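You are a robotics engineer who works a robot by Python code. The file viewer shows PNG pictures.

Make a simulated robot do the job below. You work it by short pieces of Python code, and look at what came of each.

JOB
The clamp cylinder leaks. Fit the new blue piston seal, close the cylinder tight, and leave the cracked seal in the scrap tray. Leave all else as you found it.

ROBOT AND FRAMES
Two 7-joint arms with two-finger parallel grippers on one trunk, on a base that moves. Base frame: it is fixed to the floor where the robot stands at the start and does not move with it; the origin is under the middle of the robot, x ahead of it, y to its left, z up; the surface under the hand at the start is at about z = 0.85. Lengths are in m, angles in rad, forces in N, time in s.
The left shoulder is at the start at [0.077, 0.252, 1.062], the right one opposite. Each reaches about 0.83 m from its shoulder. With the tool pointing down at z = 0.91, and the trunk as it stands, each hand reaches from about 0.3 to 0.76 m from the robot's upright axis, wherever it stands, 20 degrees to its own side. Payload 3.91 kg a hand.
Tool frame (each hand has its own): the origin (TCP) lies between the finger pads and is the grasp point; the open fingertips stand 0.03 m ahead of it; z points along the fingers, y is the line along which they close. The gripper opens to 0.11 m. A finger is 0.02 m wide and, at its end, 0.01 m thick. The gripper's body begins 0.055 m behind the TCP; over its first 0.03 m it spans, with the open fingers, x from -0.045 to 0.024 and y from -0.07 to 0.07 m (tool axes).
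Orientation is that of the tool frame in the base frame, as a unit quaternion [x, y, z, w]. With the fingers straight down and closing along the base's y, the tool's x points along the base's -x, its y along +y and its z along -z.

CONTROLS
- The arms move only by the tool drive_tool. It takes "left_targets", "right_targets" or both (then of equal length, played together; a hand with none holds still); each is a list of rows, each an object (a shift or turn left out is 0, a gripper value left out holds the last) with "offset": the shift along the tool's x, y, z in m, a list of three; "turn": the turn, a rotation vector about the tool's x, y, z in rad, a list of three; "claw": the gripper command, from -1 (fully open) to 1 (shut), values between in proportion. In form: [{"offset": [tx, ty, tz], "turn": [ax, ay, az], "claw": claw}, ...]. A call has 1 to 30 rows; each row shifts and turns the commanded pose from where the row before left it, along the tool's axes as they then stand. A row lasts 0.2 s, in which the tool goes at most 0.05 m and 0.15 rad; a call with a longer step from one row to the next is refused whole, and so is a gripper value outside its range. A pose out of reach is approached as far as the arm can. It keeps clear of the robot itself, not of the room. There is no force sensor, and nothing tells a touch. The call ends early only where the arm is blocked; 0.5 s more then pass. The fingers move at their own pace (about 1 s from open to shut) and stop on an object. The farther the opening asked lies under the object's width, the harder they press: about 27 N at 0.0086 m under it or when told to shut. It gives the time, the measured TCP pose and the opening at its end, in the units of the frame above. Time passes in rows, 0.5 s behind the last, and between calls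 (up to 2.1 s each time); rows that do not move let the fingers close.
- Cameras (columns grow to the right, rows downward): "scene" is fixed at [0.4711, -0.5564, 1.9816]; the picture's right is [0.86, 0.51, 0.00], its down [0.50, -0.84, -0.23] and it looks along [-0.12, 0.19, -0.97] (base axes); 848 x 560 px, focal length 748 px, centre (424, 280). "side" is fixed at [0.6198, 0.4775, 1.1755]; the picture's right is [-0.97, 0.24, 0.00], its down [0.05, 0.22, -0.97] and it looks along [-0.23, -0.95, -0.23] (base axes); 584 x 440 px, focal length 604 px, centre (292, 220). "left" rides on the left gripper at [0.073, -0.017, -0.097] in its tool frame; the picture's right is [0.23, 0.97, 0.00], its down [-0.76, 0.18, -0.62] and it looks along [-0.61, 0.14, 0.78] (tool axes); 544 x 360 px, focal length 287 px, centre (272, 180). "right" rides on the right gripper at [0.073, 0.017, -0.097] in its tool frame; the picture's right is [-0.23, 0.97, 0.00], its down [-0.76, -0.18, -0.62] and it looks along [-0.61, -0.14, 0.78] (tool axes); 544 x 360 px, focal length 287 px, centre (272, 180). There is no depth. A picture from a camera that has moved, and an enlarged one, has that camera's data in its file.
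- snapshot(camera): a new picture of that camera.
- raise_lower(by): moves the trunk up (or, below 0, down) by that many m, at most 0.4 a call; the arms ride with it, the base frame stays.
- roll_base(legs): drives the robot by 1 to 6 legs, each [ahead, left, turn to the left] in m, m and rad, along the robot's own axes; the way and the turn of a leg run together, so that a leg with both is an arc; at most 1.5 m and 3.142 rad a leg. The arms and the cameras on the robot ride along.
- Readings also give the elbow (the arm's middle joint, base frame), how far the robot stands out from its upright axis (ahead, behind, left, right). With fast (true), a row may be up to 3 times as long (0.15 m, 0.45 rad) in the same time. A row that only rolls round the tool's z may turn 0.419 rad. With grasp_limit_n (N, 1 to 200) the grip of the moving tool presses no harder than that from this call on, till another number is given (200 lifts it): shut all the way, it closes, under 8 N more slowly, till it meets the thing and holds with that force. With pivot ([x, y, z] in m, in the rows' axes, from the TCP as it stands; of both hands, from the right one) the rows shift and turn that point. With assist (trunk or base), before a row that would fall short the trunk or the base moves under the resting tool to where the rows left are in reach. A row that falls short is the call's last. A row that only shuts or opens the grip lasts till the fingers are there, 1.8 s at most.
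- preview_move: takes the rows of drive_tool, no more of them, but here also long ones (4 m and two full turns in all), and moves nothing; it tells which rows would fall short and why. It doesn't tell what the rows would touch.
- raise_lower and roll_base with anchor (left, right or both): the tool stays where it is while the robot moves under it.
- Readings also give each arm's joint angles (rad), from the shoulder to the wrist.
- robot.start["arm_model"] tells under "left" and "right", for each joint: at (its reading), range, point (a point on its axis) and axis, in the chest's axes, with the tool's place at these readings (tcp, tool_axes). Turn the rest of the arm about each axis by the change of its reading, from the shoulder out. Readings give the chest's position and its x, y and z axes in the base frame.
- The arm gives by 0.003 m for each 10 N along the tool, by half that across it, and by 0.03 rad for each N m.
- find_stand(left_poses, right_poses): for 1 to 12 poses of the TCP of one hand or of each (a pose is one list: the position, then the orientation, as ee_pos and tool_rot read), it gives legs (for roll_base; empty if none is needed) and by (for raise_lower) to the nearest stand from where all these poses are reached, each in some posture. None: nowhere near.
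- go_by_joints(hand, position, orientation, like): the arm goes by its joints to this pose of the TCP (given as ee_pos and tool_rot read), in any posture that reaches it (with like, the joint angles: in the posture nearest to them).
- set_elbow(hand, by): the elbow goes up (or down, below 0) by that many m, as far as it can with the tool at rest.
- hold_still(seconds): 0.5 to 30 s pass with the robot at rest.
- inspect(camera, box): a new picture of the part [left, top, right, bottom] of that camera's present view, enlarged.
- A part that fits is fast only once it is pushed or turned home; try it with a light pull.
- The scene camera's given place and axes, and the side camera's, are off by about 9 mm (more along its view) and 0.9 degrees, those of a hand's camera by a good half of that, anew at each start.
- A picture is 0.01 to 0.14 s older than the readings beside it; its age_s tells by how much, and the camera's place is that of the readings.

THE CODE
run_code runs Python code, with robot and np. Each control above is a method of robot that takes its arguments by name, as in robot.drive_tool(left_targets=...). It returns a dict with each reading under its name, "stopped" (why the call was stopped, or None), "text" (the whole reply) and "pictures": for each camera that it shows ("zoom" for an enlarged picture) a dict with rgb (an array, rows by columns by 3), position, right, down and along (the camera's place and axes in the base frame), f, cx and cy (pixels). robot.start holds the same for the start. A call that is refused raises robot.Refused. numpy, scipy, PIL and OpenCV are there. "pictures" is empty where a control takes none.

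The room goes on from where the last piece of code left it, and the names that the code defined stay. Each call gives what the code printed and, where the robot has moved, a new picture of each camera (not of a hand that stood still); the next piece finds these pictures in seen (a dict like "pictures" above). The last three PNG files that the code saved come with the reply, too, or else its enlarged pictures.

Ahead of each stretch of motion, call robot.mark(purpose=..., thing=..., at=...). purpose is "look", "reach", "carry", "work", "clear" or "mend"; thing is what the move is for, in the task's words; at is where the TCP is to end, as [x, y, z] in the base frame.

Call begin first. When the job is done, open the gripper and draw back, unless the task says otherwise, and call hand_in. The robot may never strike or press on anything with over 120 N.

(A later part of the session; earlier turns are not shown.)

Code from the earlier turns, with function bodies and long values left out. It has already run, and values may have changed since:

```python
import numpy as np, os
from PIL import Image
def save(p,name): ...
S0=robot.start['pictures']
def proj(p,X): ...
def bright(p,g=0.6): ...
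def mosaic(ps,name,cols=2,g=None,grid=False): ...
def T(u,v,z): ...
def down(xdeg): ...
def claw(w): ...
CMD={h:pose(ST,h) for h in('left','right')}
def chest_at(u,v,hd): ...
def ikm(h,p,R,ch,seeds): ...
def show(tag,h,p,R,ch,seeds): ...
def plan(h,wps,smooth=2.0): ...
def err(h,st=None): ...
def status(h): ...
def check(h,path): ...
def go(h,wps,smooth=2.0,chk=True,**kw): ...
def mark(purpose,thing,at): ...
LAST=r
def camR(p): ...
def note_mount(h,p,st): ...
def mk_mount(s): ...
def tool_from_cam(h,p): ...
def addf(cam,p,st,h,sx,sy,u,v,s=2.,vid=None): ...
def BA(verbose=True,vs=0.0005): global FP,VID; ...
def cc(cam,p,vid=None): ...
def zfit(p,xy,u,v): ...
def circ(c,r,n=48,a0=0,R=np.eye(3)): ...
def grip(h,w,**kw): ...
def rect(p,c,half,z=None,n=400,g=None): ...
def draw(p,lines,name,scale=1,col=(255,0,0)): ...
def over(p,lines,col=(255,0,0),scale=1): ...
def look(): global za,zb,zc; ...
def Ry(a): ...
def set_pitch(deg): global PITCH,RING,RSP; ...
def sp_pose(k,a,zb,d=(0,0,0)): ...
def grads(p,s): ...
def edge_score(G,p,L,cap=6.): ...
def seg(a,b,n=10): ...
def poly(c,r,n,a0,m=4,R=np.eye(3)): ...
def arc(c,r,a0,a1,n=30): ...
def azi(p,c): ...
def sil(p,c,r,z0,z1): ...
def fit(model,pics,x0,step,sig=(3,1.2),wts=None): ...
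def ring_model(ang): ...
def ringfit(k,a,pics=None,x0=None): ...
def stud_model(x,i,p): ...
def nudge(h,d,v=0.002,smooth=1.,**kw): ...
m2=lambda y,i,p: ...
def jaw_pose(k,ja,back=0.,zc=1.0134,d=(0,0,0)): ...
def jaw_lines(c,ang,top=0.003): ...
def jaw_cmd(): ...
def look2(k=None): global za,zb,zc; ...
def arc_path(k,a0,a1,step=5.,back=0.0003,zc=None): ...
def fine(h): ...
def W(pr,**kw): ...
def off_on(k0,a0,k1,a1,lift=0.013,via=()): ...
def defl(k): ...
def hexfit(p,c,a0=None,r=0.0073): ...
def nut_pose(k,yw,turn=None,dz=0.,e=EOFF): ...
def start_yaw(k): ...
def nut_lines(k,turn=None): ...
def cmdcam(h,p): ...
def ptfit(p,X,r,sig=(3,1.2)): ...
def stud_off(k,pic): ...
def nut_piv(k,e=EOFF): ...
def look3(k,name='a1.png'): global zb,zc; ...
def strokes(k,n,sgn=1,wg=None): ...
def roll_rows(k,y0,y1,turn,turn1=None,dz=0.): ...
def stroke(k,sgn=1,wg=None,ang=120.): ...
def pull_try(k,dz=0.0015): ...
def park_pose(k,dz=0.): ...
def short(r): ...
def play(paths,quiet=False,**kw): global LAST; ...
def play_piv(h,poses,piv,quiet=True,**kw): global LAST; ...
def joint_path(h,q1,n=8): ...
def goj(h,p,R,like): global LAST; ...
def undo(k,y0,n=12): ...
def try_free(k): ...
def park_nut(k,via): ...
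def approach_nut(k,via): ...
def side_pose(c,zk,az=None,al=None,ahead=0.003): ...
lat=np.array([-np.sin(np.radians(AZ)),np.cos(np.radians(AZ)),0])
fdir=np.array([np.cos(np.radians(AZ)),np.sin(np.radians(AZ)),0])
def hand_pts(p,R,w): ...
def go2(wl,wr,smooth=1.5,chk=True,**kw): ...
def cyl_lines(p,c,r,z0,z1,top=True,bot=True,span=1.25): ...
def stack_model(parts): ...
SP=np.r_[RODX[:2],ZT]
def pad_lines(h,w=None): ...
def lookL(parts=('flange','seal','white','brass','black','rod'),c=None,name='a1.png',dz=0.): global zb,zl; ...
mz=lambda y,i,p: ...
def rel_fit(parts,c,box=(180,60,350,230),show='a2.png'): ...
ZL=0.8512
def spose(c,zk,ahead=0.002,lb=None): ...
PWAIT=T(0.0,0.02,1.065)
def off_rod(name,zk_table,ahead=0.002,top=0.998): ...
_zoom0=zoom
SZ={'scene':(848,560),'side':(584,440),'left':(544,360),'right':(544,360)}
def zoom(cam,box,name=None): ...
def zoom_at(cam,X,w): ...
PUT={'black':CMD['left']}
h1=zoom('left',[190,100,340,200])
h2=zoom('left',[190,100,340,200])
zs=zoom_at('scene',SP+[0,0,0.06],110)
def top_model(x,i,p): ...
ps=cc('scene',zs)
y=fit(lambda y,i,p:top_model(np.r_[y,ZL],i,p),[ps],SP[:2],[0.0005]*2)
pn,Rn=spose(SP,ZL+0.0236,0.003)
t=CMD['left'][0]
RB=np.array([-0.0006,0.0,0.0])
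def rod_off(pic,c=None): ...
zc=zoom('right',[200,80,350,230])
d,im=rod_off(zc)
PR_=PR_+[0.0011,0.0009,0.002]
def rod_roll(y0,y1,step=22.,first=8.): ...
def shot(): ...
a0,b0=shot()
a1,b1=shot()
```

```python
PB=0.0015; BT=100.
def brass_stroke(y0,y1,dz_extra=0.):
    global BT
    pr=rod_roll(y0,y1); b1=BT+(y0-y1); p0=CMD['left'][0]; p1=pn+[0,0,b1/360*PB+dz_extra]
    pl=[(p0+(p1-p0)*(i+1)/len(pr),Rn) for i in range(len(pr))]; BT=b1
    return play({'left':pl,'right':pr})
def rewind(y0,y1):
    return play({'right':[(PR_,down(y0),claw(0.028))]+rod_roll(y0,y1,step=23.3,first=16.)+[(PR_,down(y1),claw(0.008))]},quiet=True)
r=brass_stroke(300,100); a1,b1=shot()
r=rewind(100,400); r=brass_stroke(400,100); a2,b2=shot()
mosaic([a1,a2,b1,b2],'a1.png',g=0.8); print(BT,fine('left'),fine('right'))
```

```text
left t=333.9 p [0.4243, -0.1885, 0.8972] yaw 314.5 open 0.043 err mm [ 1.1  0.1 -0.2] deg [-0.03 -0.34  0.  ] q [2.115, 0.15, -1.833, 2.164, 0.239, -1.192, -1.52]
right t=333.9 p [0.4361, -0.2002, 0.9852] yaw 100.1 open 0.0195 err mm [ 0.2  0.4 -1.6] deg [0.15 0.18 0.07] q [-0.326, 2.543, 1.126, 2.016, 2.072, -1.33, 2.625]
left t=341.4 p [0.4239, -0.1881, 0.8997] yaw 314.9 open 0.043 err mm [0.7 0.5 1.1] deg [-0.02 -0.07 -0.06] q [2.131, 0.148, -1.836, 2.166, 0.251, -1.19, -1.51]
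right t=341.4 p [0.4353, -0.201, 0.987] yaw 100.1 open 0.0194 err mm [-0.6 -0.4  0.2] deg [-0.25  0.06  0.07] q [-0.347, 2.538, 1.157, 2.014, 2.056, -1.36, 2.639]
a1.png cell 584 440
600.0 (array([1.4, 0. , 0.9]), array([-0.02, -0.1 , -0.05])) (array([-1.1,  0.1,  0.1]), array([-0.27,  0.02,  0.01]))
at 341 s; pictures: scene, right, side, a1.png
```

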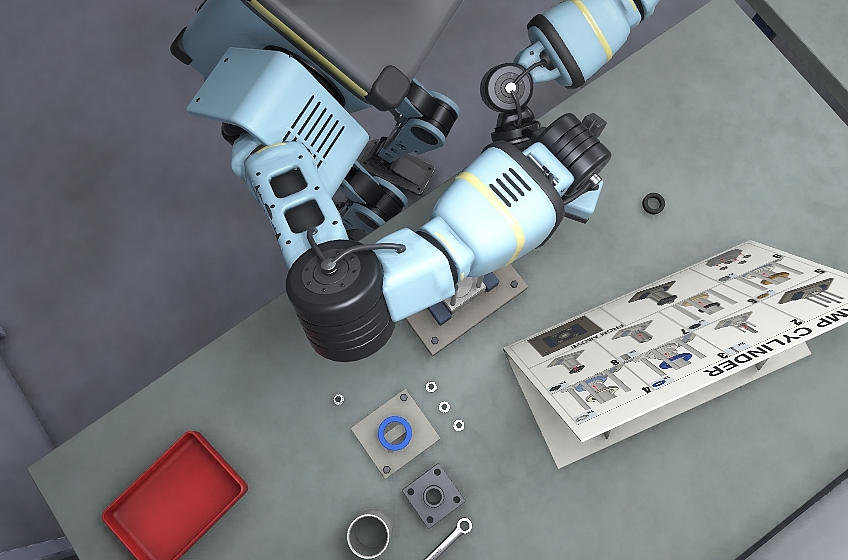

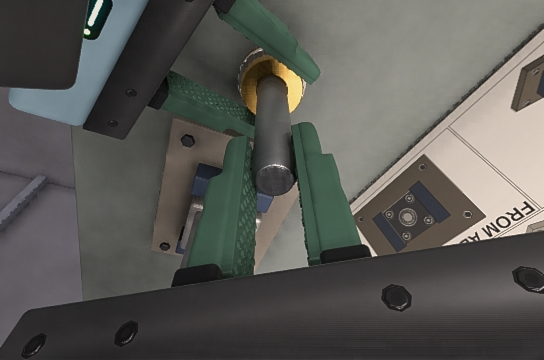

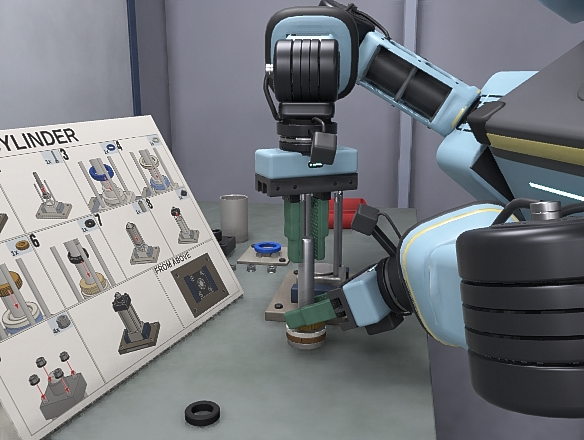

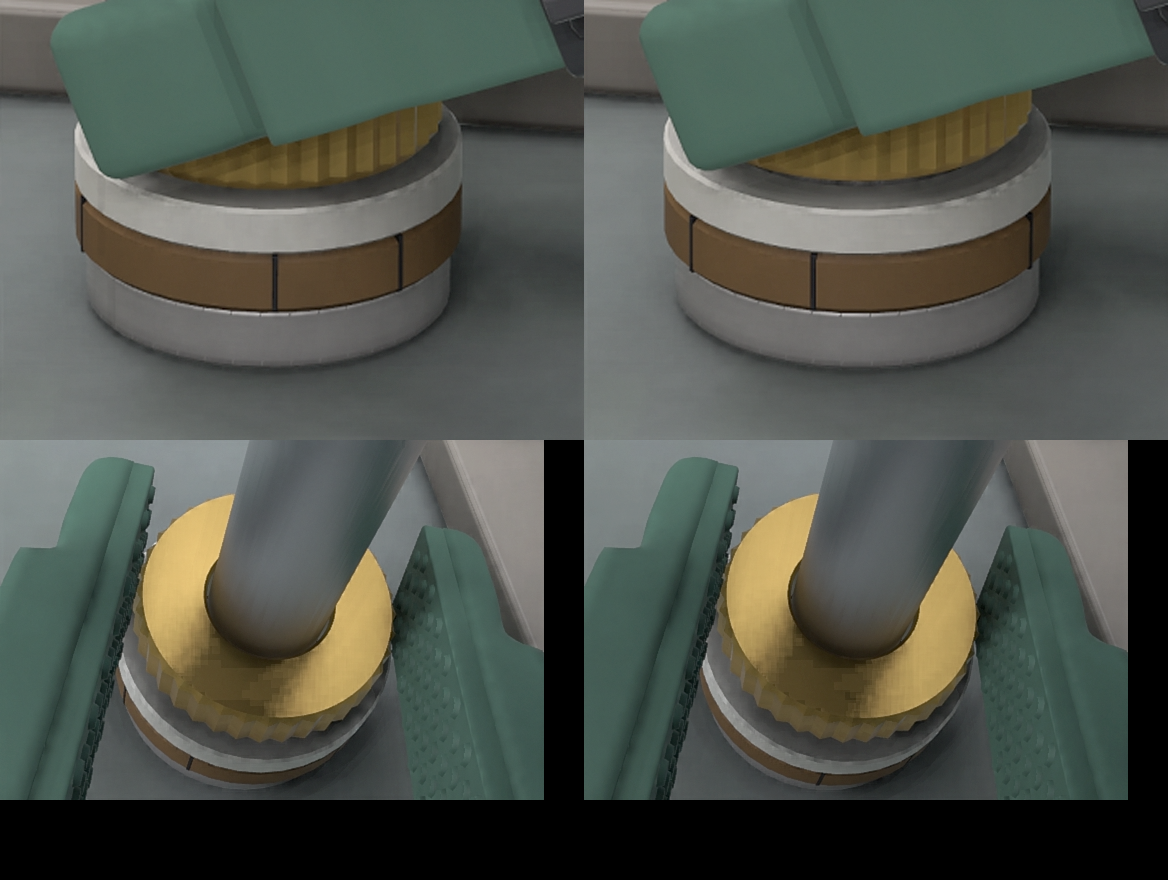

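```python
for i in range(2):
    r=rewind(100,400); r=brass_stroke(400,100)
a1,b1=shot()
r=nudge('left',[0,0,0.003],v=0.002,smooth=0.5); a2,b2=shot()
mosaic([a1,a2,b1,b2],'a1.png',g=0.8); print(BT,fine('left'),fine('right'))
```

```text
left t=348.8 p [0.4249, -0.1895, 0.9] yaw 314.9 open 0.043 err mm [ 1.7 -0.9  0.1] deg [-0.02 -0.17  0.11] q [2.131, 0.147, -1.834, 2.162, 0.255, -1.192, -1.51]
right t=348.8 p [0.4367, -0.2011, 0.9854] yaw 100.1 open 0.0193 err mm [ 0.8 -0.5 -1.4] deg [-0.35  0.29  0.14] q [-0.321, 2.552, 1.121, 2.011, 2.075, -1.332, 2.621]
left t=356.4 p [0.4255, -0.1919, 0.9008] yaw 315.0 open 0.043 err mm [ 2.3 -3.3 -0.3] deg [ 0.04 -0.03  0.12] q [2.133, 0.145, -1.833, 2.159, 0.26, -1.185, -1.511]
right t=356.4 p [0.4364, -0.2007, 0.9872] yaw 99.8 open 0.0193 err mm [ 0.5 -0.1  0.4] deg [-0.32 -0.03 -0.18] q [-0.354, 2.539, 1.159, 2.011, 2.051, -1.36, 2.642]
left t=357.0 p [0.4257, -0.1914, 0.9008] yaw 314.7 open 0.043 err mm [ 2.5 -2.8 -3.3] deg [ 0.22  0.11 -0.11] q [2.136, 0.145, -1.831, 2.161, 0.265, -1.189, -1.513]
a1.png cell 584 440
1200.0 (array([ 2.5, -2.1, -3.1]), array([ 0.2 ,  0.15, -0.06])) (array([ 1.9, -0.5, -0.4]), array([-0.19,  0.1 , -0.26]))
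at 357 s; pictures: scene, side, a1.png
```

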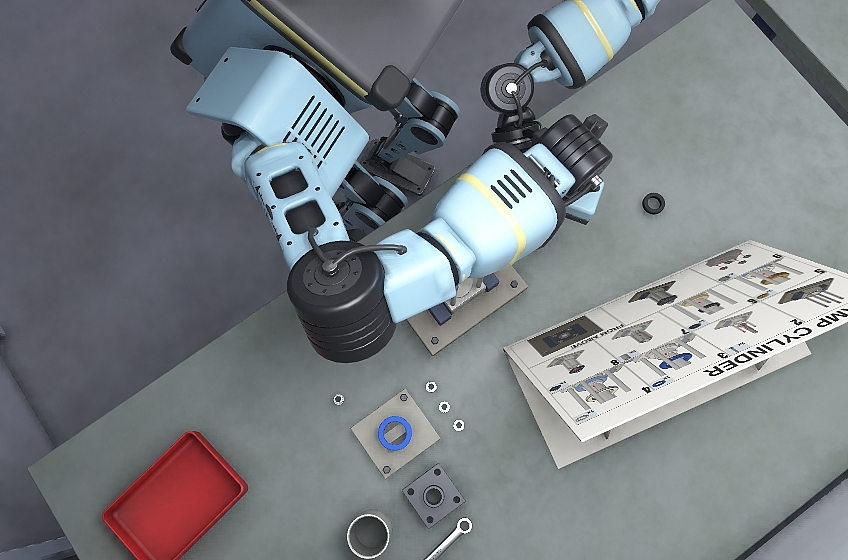

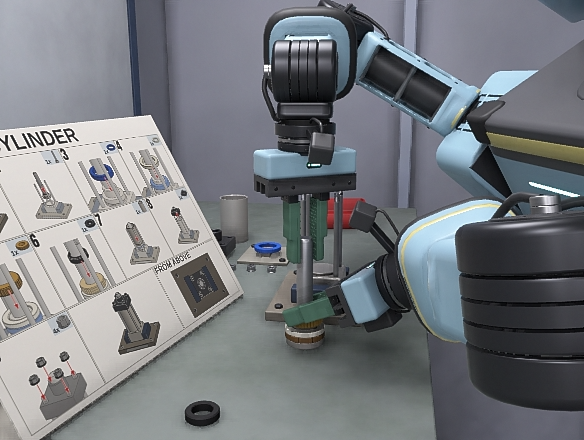

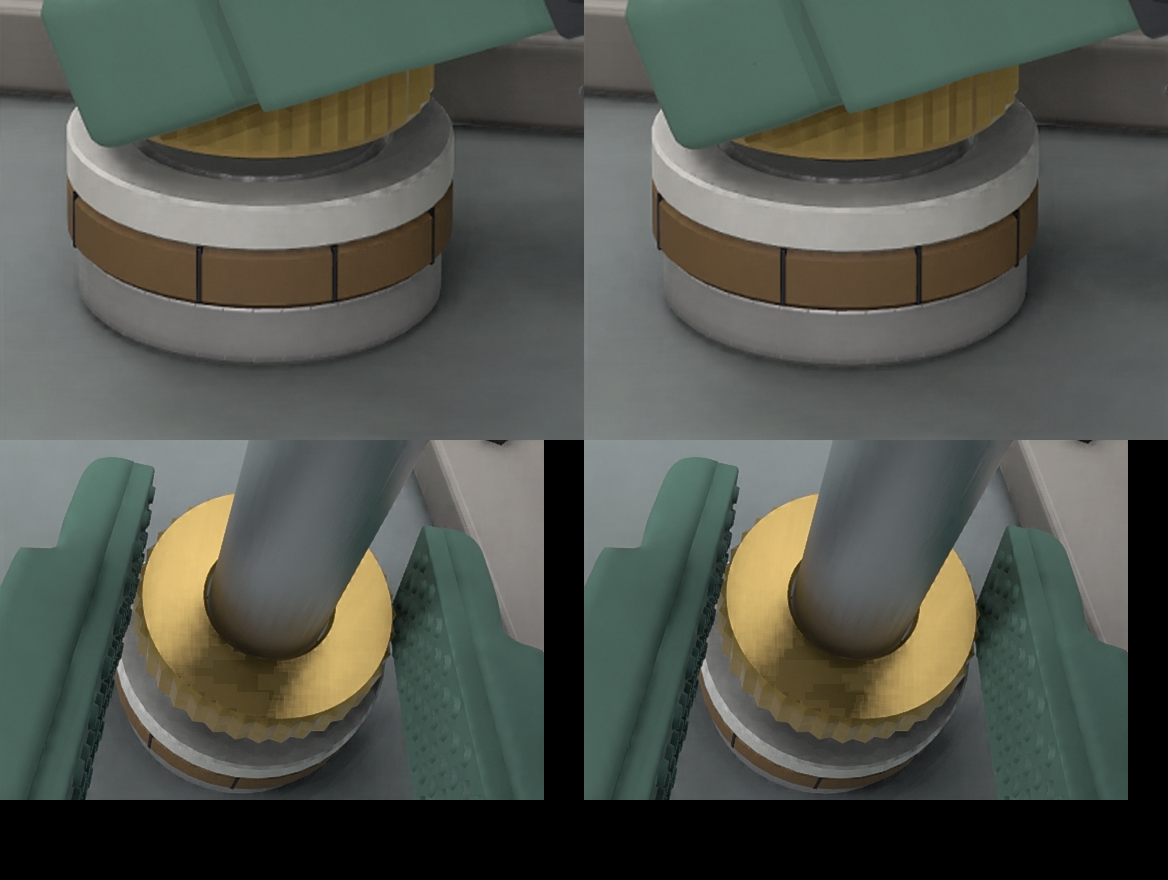

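```python
r=play({'left':[(pn+[0,0,BT/360*PB],Rn)]})
r=play({'right':[(PR_,down(100),claw(0.028))]+rod_roll(100,400,step=23.3,first=16.)}); status('left'); print(fine('left')); print(r['text'])
a1,b1=shot(); zc=zoom('right',[200,80,350,230]); d,im=rod_off(zc); print('rod seen off',d,fine('right'))
zs=zoom('side',[255,230,355,355]); m=stack_model(['flange','seal','white','rod'])
mosaic([a1,b1,im,over(cc('side',zs),m(SP,0,cc('side',zs))+sil(cc('side',zs),SP,0.01,0.93,0.98))],'a1.png',g=0.8)
```

```text
left t=357.4 p [0.4259, -0.1921, 0.9008] yaw 314.9 open 0.043 err mm [ 2.7 -3.5 -0.3] deg [0.13 0.04 0.01] q [2.133, 0.143, -1.831, 2.159, 0.262, -1.19, -1.511]
right t=361.3 p [0.4356, -0.2016, 0.9862] yaw 40.1 open 0.0285 err mm [-0.3 -1.  -0.6] deg [-0.15  0.07  0.13] q [-0.749, 2.477, 1.632, 2.018, 1.85, -1.681, -2.47]
left t=361.3 p [0.4256, -0.1919, 0.901] yaw 314.4 open 0.043 err mm [ 2.4 -3.3 -0.1] deg [ 0.07 -0.27 -0.11] q [2.135, 0.141, -1.833, 2.157, 0.258, -1.189, -1.513]
(array([ 2.8, -3.3, -0.2]), array([ 0.02, -0.26, -0.06]))
time_s: 361.3
left_ee_pos: [0.4256, -0.1919, 0.901]
left_tool_rot: [0.782, -0.326, 0.491, 0.202]
left_opening: 0.043
left_joint angles: [2.135, 0.141, -1.833, 2.157, 0.258, -1.189, -1.513]
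left_elbow: [0.4136, 0.2091, 1.057]
right_ee_pos: [0.4356, -0.2016, 0.9862]
right_tool_rot: [0.939, 0.343, -0.001, 0.001]
right_opening: 0.0285
right_joint angles: [-0.749, 2.477, 1.632, 2.018, 1.85, -1.681, -2.47]
right_elbow: [0.3477, -0.4962, 1.1322]
right joints allow a turn about the tool's z of: [5.585, -0.524]
trunk travel left (down, up): [-0.325, 0.189]
robot x, y, heading: [-0.0032, -0.0619, 0.001]
stands out: [0.528, 0.312, 0.343, 0.497]
chest position: [0.0594, -0.0598, 1.0713]
chest axes: [[0.8456, 0.0, -0.5338], [0.0001, 1.0, 0.0], [0.5338, 0.0, 0.8456]]
rod seen off [ 1.80868652 -1.74391744] (array([-0.7, -0.5, -0.5]), array([-0.12, -0.01,  0.14]))
a1.png cell 584 440
at 361 s; pictures: scene, right, side, a1.png
```

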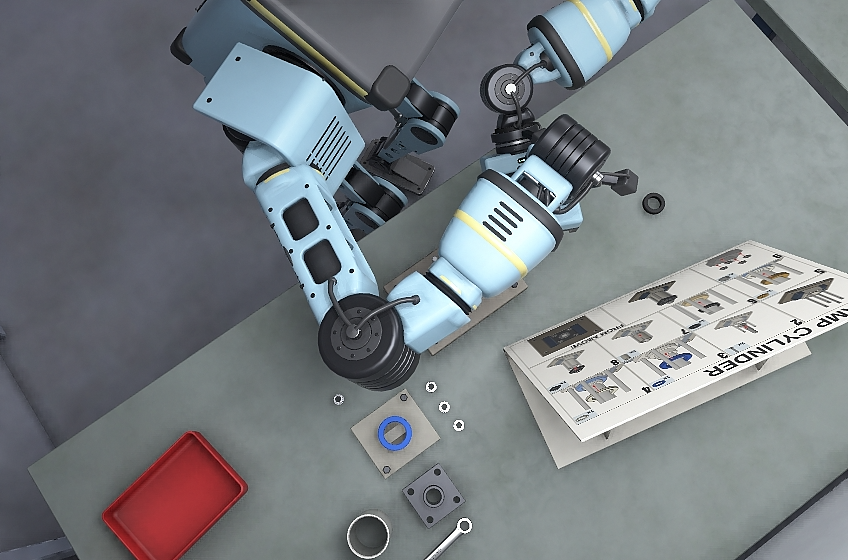

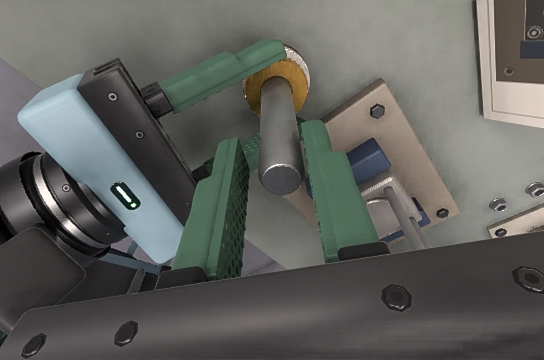

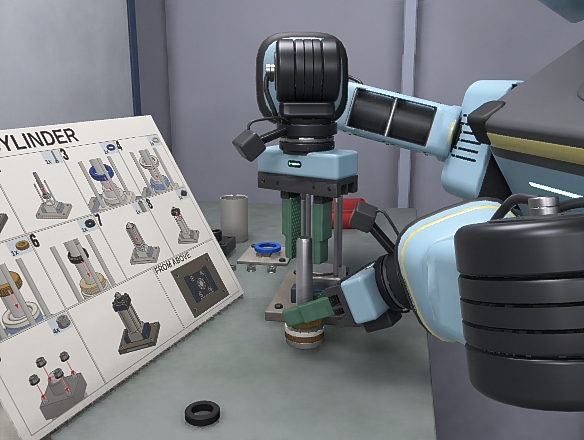

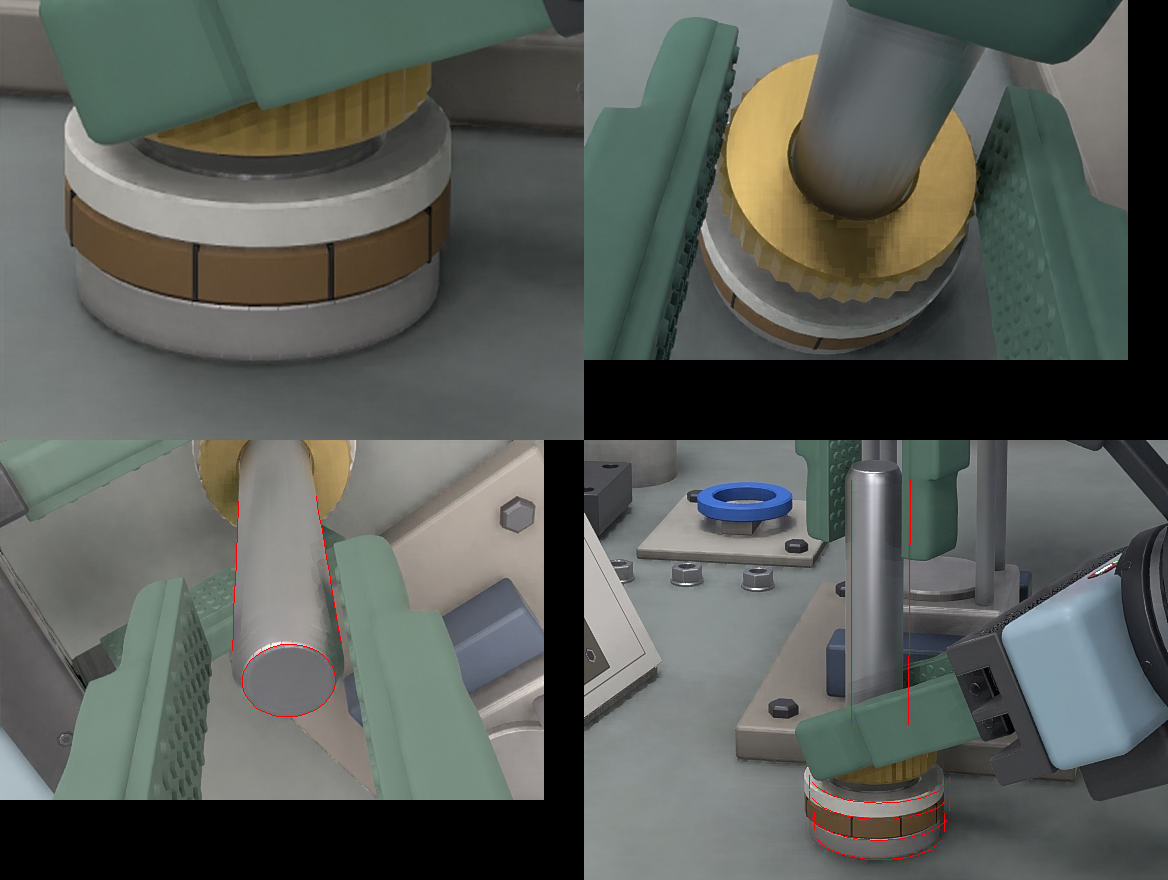

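```python
def rebase(h,d):
    CMD[h]=(CMD[h][0]+np.array(d),CMD[h][1])
d=np.array([0.0024,-0.0027,0]); rebase('left',d); pn=pn+d; SP=SP+[0.0021,-0.0022,0]
PR_=PR_+[0.0016,-0.0023,0]
r=play({'right':[(PR_,down(40)),(PR_,down(40),claw(0.008))]},quiet=True)
r=brass_stroke(400,100); a1,b1=shot()
r=nudge('left',[0,0,0.003],v=0.002,smooth=0.5); a2,b2=shot()
mosaic([a1,a2,b1,b2],'a1.png',g=0.8); print(BT,fine('left'),fine('right'))
```

```text
left t=365.4 p [0.426, -0.1909, 0.9036] yaw 314.7 open 0.043 err mm [0.4 0.4 1.2] deg [ 0.03 -0.2   0.02] q [2.14, 0.145, -1.827, 2.161, 0.267, -1.189, -1.515]
right t=365.4 p [0.4388, -0.2031, 0.9861] yaw 100.0 open 0.0196 err mm [ 1.3 -0.2 -0.7] deg [ 0.    0.   -0.02] q [-0.321, 2.543, 1.122, 2.012, 2.072, -1.332, 2.623]
left t=366.0 p [0.4259, -0.1909, 0.9046] yaw 314.7 open 0.043 err mm [ 0.3  0.4 -0.8] deg [ 0.03 -0.2   0.02] q [2.145, 0.145, -1.822, 2.162, 0.274, -1.189, -1.517]
a1.png cell 584 440
1500.0 (array([ 0.6,  0.5, -0.4]), array([-0.02, -0.16,  0.01])) (array([ 0.3,  0.9, -1. ]), array([ 0.03, -0.04, -0.17]))
at 366 s; pictures: scene, right, left, side, a1.png
```

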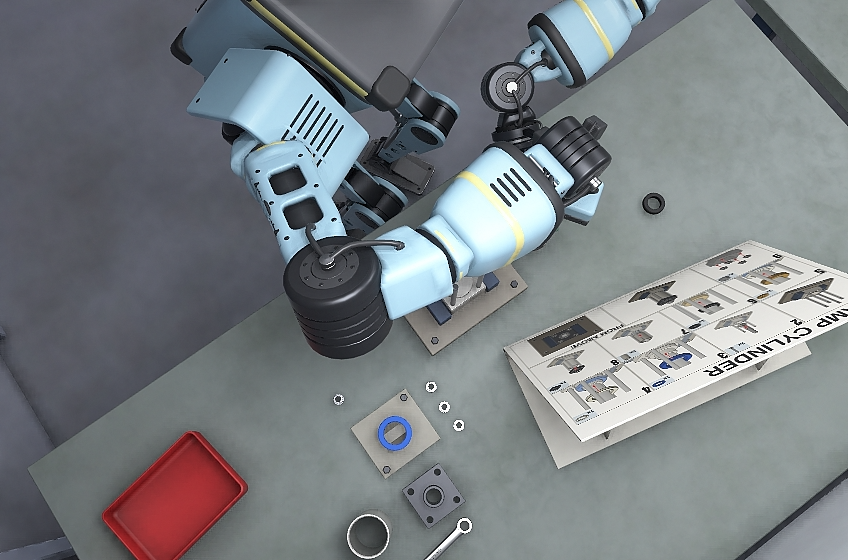

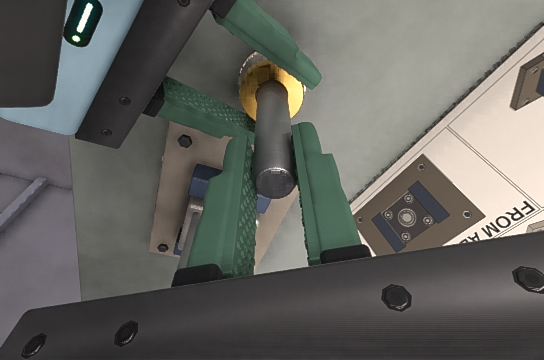

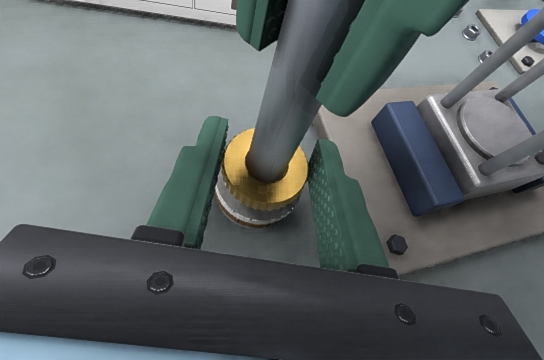

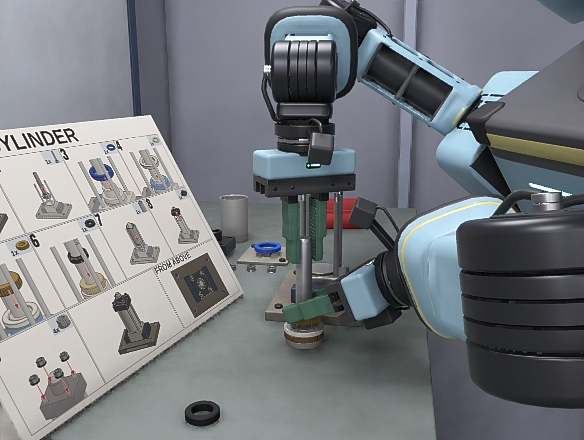

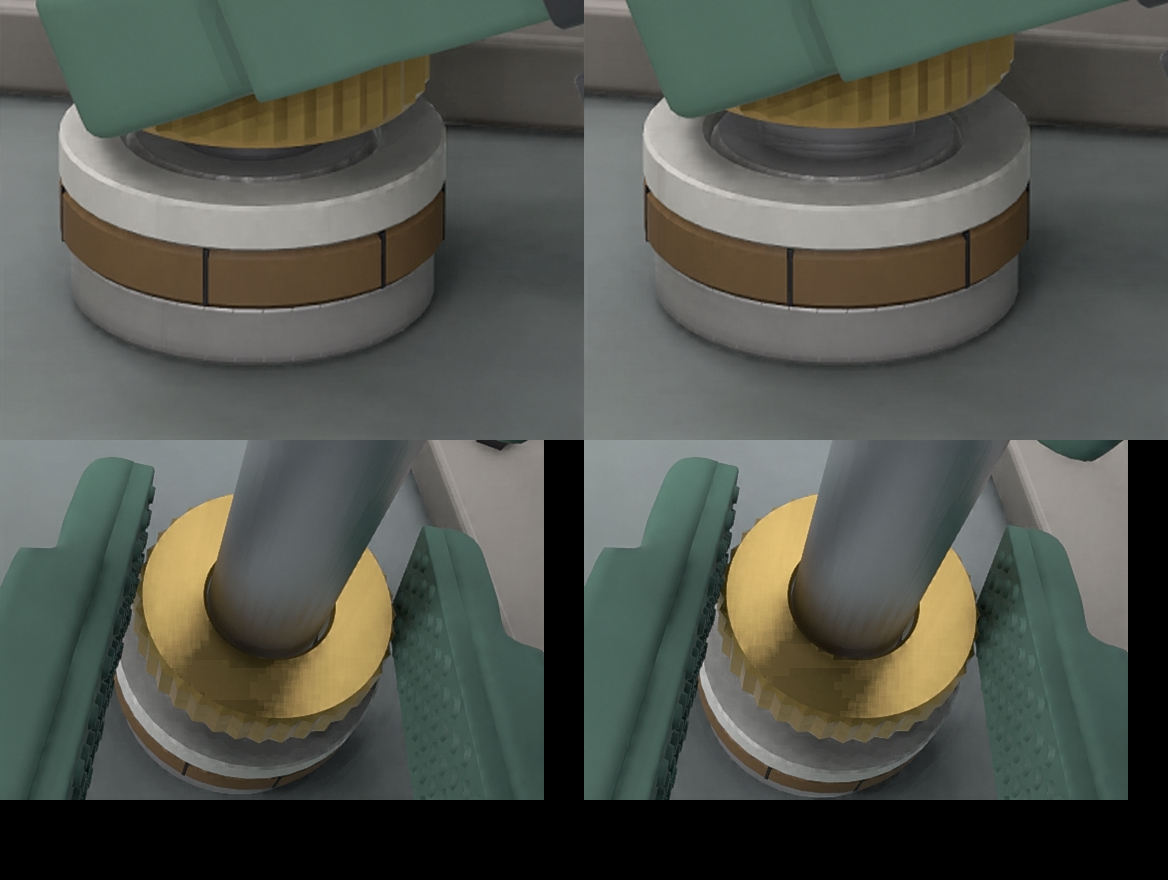

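```python
mark('clear','piston rod',PWAIT)
r=grip('right',0.03); t=CMD['right'][0]
r=go('right',[dict(p=t+[0,0,0.04],v=0.025),dict(p=T(0,0.09,1.06),R=down(125)),dict(p=PWAIT+[0,-0.02,0],R=down(160))],smooth=1.5)
def rod_scene(c,parts=('top','white')):
    zs=zoom_at('scene',c+[0,0,0.06],110); ps=cc('scene',zs)
    def m(y,i,p):
        x=np.r_[y,ZL]; L=[arc(x+[0,0,0.1336],0.0081,0,6.283)]
        return L+sil(p,x,0.01,ZL+0.06,ZL+0.125)
    y=fit(m,[ps],c[:2],[0.0007]*2,sig=(4,2,1.2)); print('rod by scene',np.round((y-c[:2])*1000,2)); save(over(ps,m(y,0,ps)),'a3.png'); return np.r_[y,ZL]
SP=rod_scene(SP)
r=off_rod('brass',0.0016,ahead=0.003)
r=nudge('left',[0,0,-0.0015],v=0.0015,smooth=0.5); PUT['brass']=CMD['left']
h1=zoom('left',[190,100,340,200]); print(fine('left'))
mark('clear','brass nut',CMD['left'][0]+[0,0,0.02]); r=grip('left',0.056); h2=zoom('left',[190,100,340,200])
SP=rod_scene(SP); mosaic([h1,h2],'a1.png')
```

```text
right t=366.6 p [0.4389, -0.2031, 0.9861] yaw 99.8 open 0.0302 err mm [ 1.4 -0.2 -0.7] deg [-0.07 -0.09 -0.18] q [-0.323, 2.543, 1.122, 2.011, 2.07, -1.332, 2.621]
right t=369.3 p [0.3846, -0.3364, 1.063] yaw 160.1 open 0.0302 err mm [ 0.1 -1.  -2. ] deg [ 0.21 -0.15  0.08] q [-0.23, 2.084, 1.304, 2.133, 2.107, -1.724, 1.414]
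rod by scene [0.23 1.29]
left t=373.2 p [0.5229, -0.0889, 0.8738] yaw 314.7 open 0.043 err mm [ 1.2 -0.1 -1.8] deg [ 0.03 -0.2   0.02] q [2.028, 0.52, -1.799, 2.079, 0.222, -0.799, -1.742]
left t=373.8 p [0.5224, -0.0882, 0.874] yaw 314.6 open 0.043 err mm [ 0.7  0.6 -0.1] deg [ 0.12 -0.23  0.07] q [2.023, 0.522, -1.799, 2.08, 0.215, -0.803, -1.74]
(array([0.5, 0. , 0.6]), array([ 0.03, -0.22,  0.01]))
left t=374.4 p [0.5214, -0.0888, 0.8726] yaw 315.5 open 0.0558 err mm [-0.3 -0.  -1.5] deg [-0.31  0.05  0.01] q [2.021, 0.524, -1.798, 2.079, 0.216, -0.796, -1.738]
rod by scene [ 0.02 -0.04]
a1.png cell 544 360
at 374 s; pictures: scene, right, left, side, a3.png, a1.png
```

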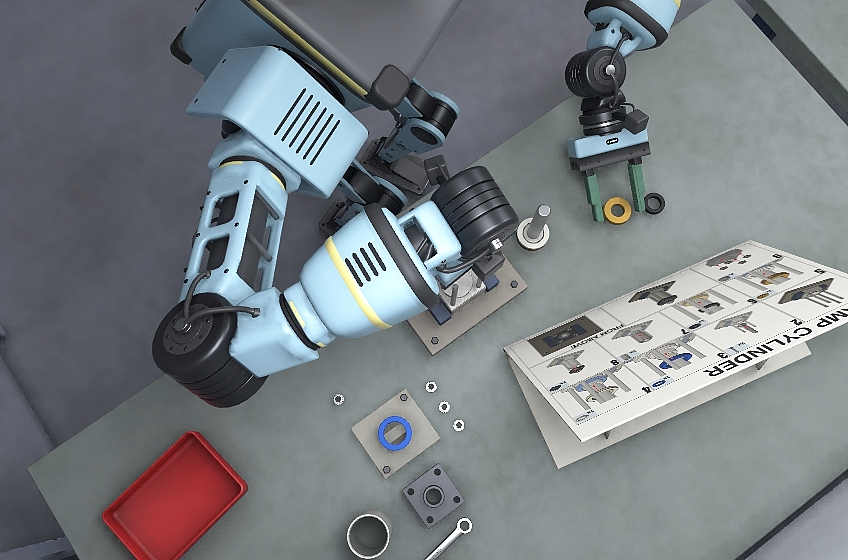

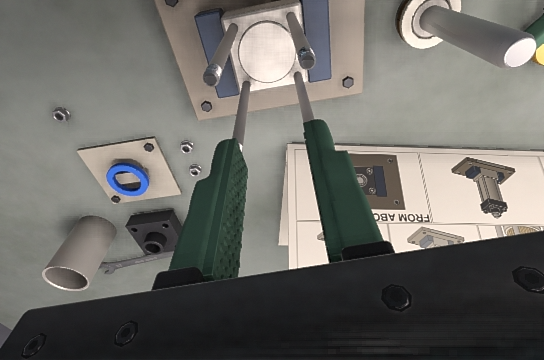

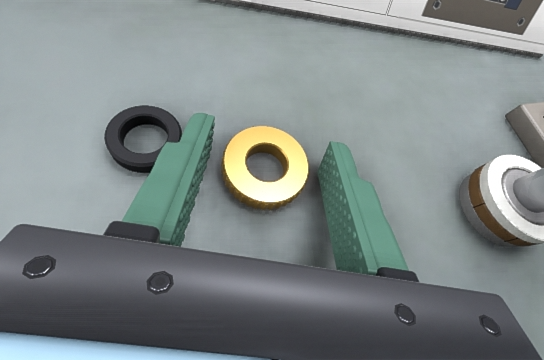

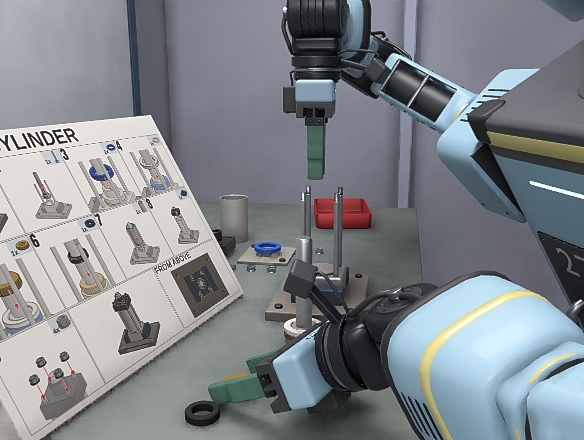

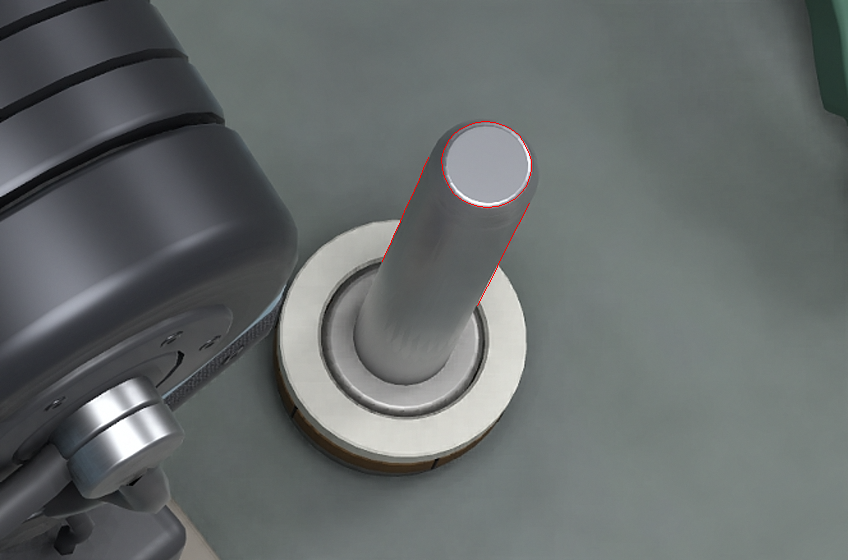

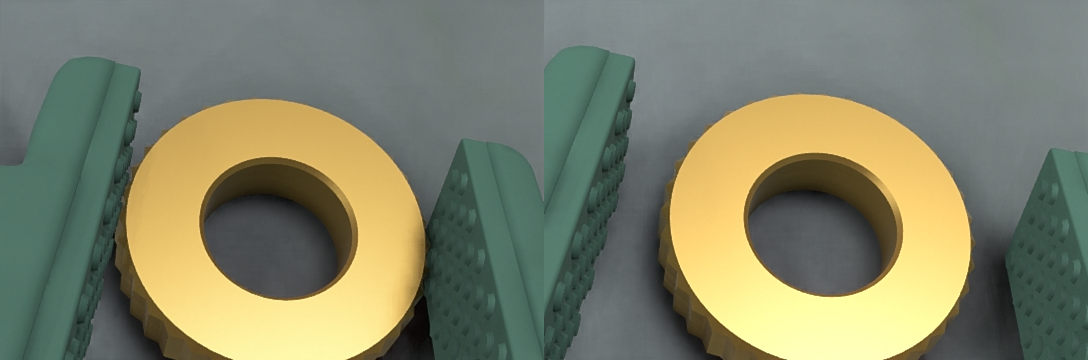

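```python
ps=[robot.snapshot(camera=c)['pictures'][c] for c in ('scene','side','left','right')]
save(ps[0],'a1.png'); save(ps[1],'a2.png'); mosaic(ps[2:],'a3.png')
print(LAST['text'])
```

```text
a3.png cell 544 360
time_s: 374.4
left_ee_pos: [0.5214, -0.0888, 0.8726]
left_tool_rot: [0.783, -0.323, 0.49, 0.205]
left_opening: 0.0558
left_joint angles: [2.021, 0.524, -1.798, 2.079, 0.216, -0.796, -1.738]
left_elbow: [0.3759, 0.3309, 1.0228]
right_ee_pos: [0.3844, -0.3363, 1.0633]
right_tool_rot: [0.174, 0.985, 0.001, 0.002]
right_opening: 0.0302
right_joint angles: [-0.23, 2.086, 1.304, 2.133, 2.108, -1.726, 1.415]
right_elbow: [0.2201, -0.5879, 1.1868]
left joints allow a turn about the tool's z of: [2.443, -4.538]
trunk travel left (down, up): [-0.325, 0.189]
robot x, y, heading: [-0.0032, -0.0619, 0.001]
stands out: [0.57, 0.311, 0.46, 0.598]
chest position: [0.0602, -0.0605, 1.0731]
chest axes: [[0.8463, 0.0, -0.5327], [0.0001, 1.0, 0.0], [0.5327, 0.0, 0.8463]]
at 374 s; pictures: a1.png, a2.png, a3.png
```

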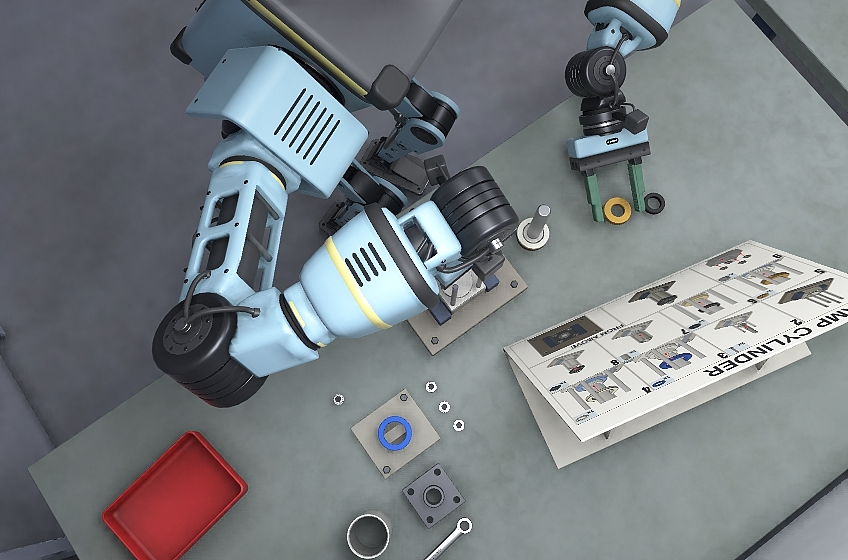

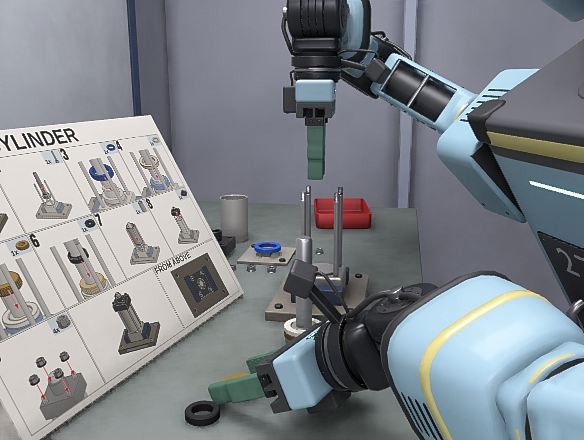

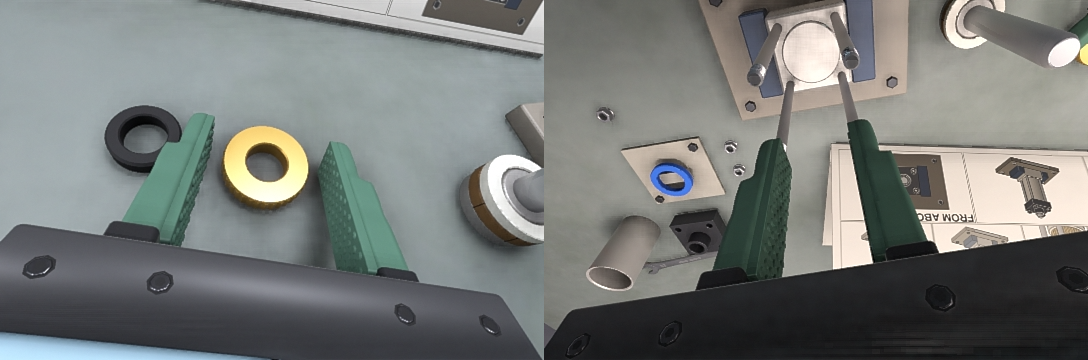

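```python
z1=zoom('scene',[500,230,848,460]); im=Image.fromarray(np.asarray(z1['rgb']).astype(np.uint8)).rotate(180-22,resample=Image.BICUBIC,expand=True); im=im.resize((int(im.width*1.6),int(im.height*1.6)),Image.LANCZOS); im.save('a1.png')
z2=zoom('side',[0,110,250,330]); save(z2,'a2.png')
z3=zoom('left',[420,130,544,260]); save(z3,'a3.png')
```

```text
at 374 s; pictures: a1.png, a2.png, a3.png
```

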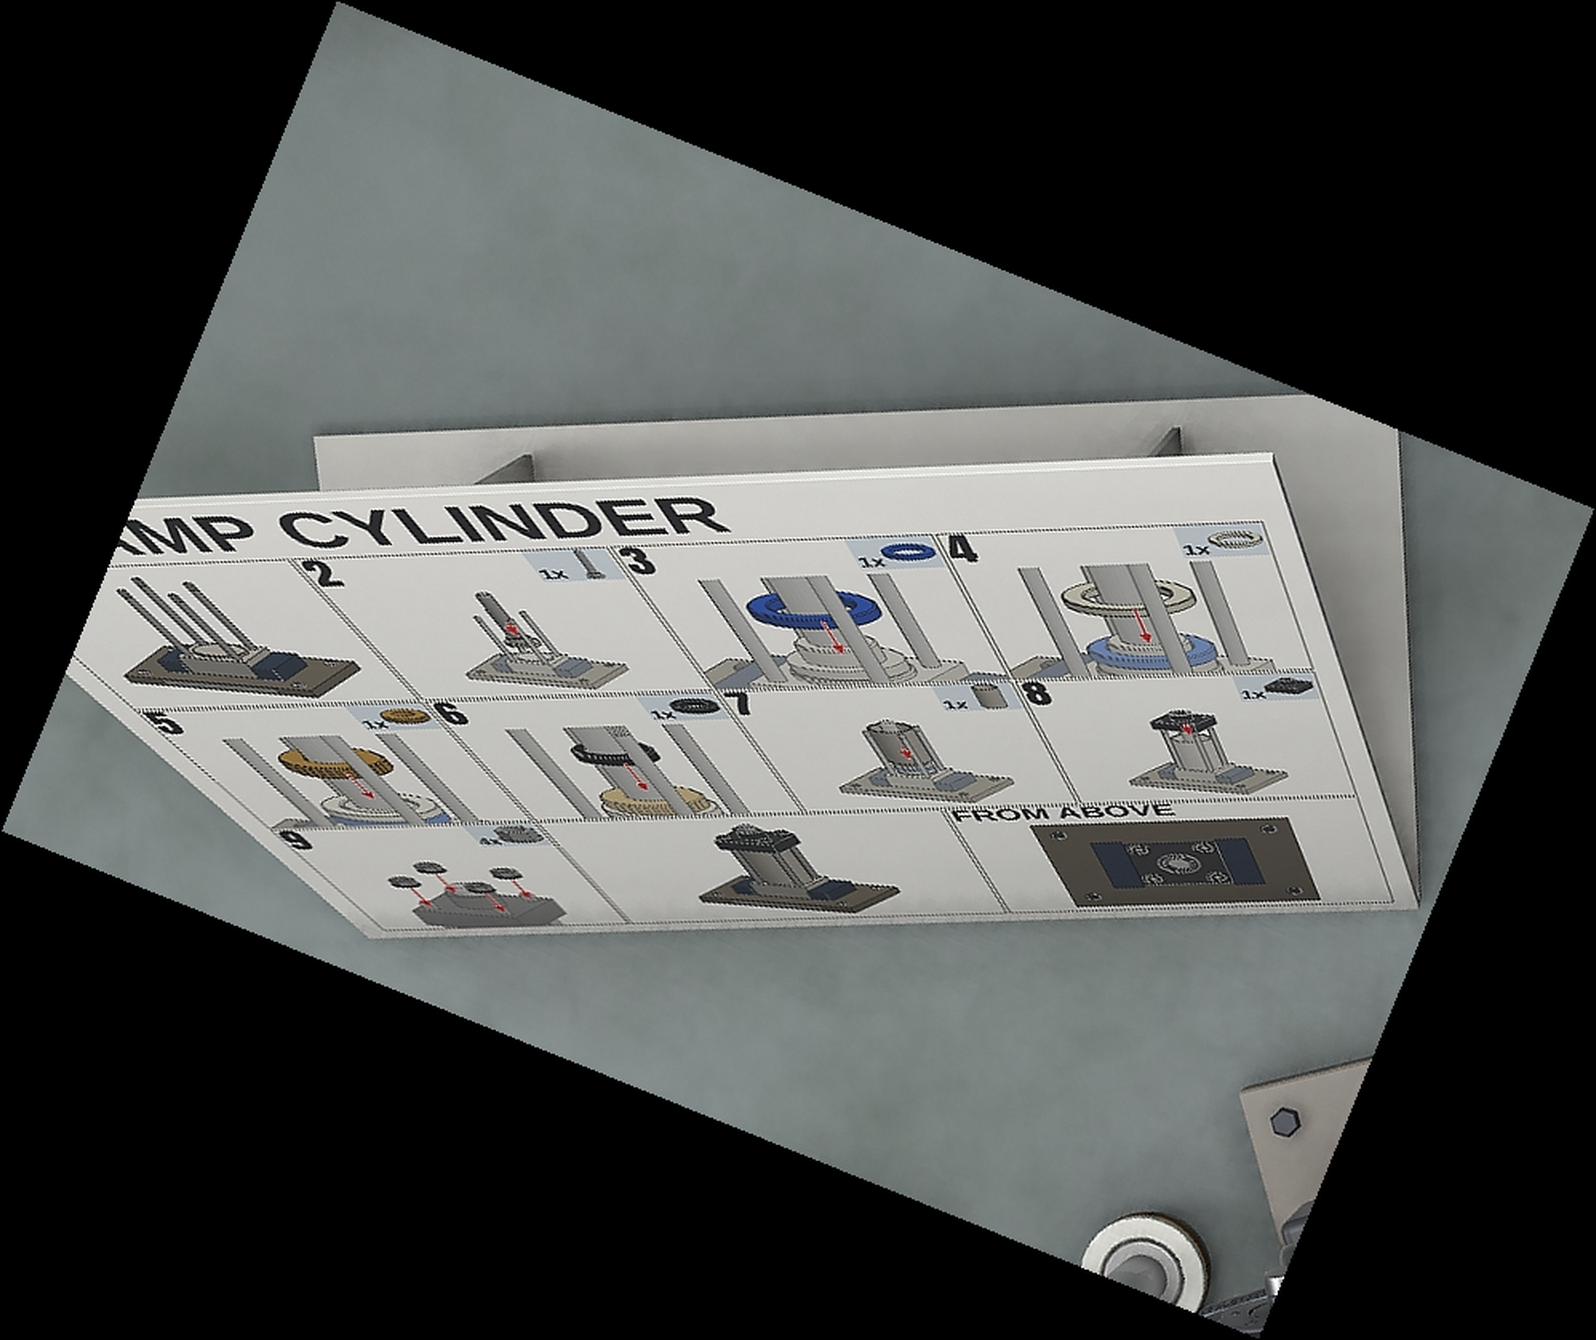

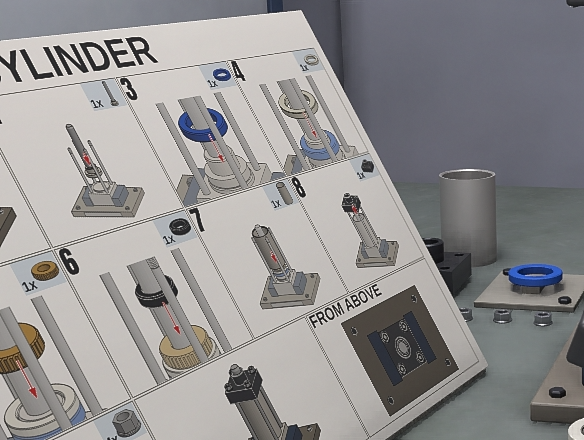

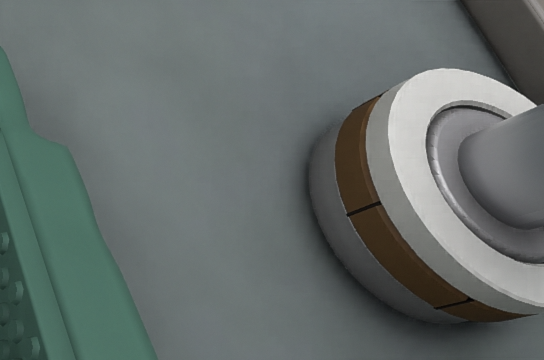

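```python
pw,Rw=spose(SP,ZL+0.017,0.002); t=CMD['left'][0]
mark('reach','white ring',pw)
r=go('left',[dict(p=t+[0,0,0.022]-fdir*0.012,v=0.02),
  dict(p=pw+[0,0,0.02]-fdir*0.042+lat*0.085,w=0.062,v=0.035),
  dict(p=pw+[0,0,0.016]-fdir*0.044+lat*0.004,v=0.035),
  dict(p=pw+[0,0,0.008]-fdir*0.018,v=0.015),
  dict(p=pw+[0,0,0.004]-fdir*0.003,v=0.008)],smooth=1.5)
lookL(('flange','seal','white','rod')); x=rel_fit(('flange','seal','white','rod'),SP); print(fine('left'))
```

```text
left t=377.1 p [0.4227, -0.1873, 0.8917] yaw 315.7 open 0.062 err mm [-0.1 -0.6 -1.8] deg [-0.25  0.2   0.02] q [2.002, 0.18, -1.765, 2.168, 0.216, -1.213, -1.623]
a1.png cell 876 660
seen offset: ahead 0.1 left -0.2 up -0.7 mm
(array([ 0.4, -0.2, -0.7]), array([-0.29,  0.18,  0.  ]))
at 377 s; pictures: scene, left, side, a1.png, a2.png
```

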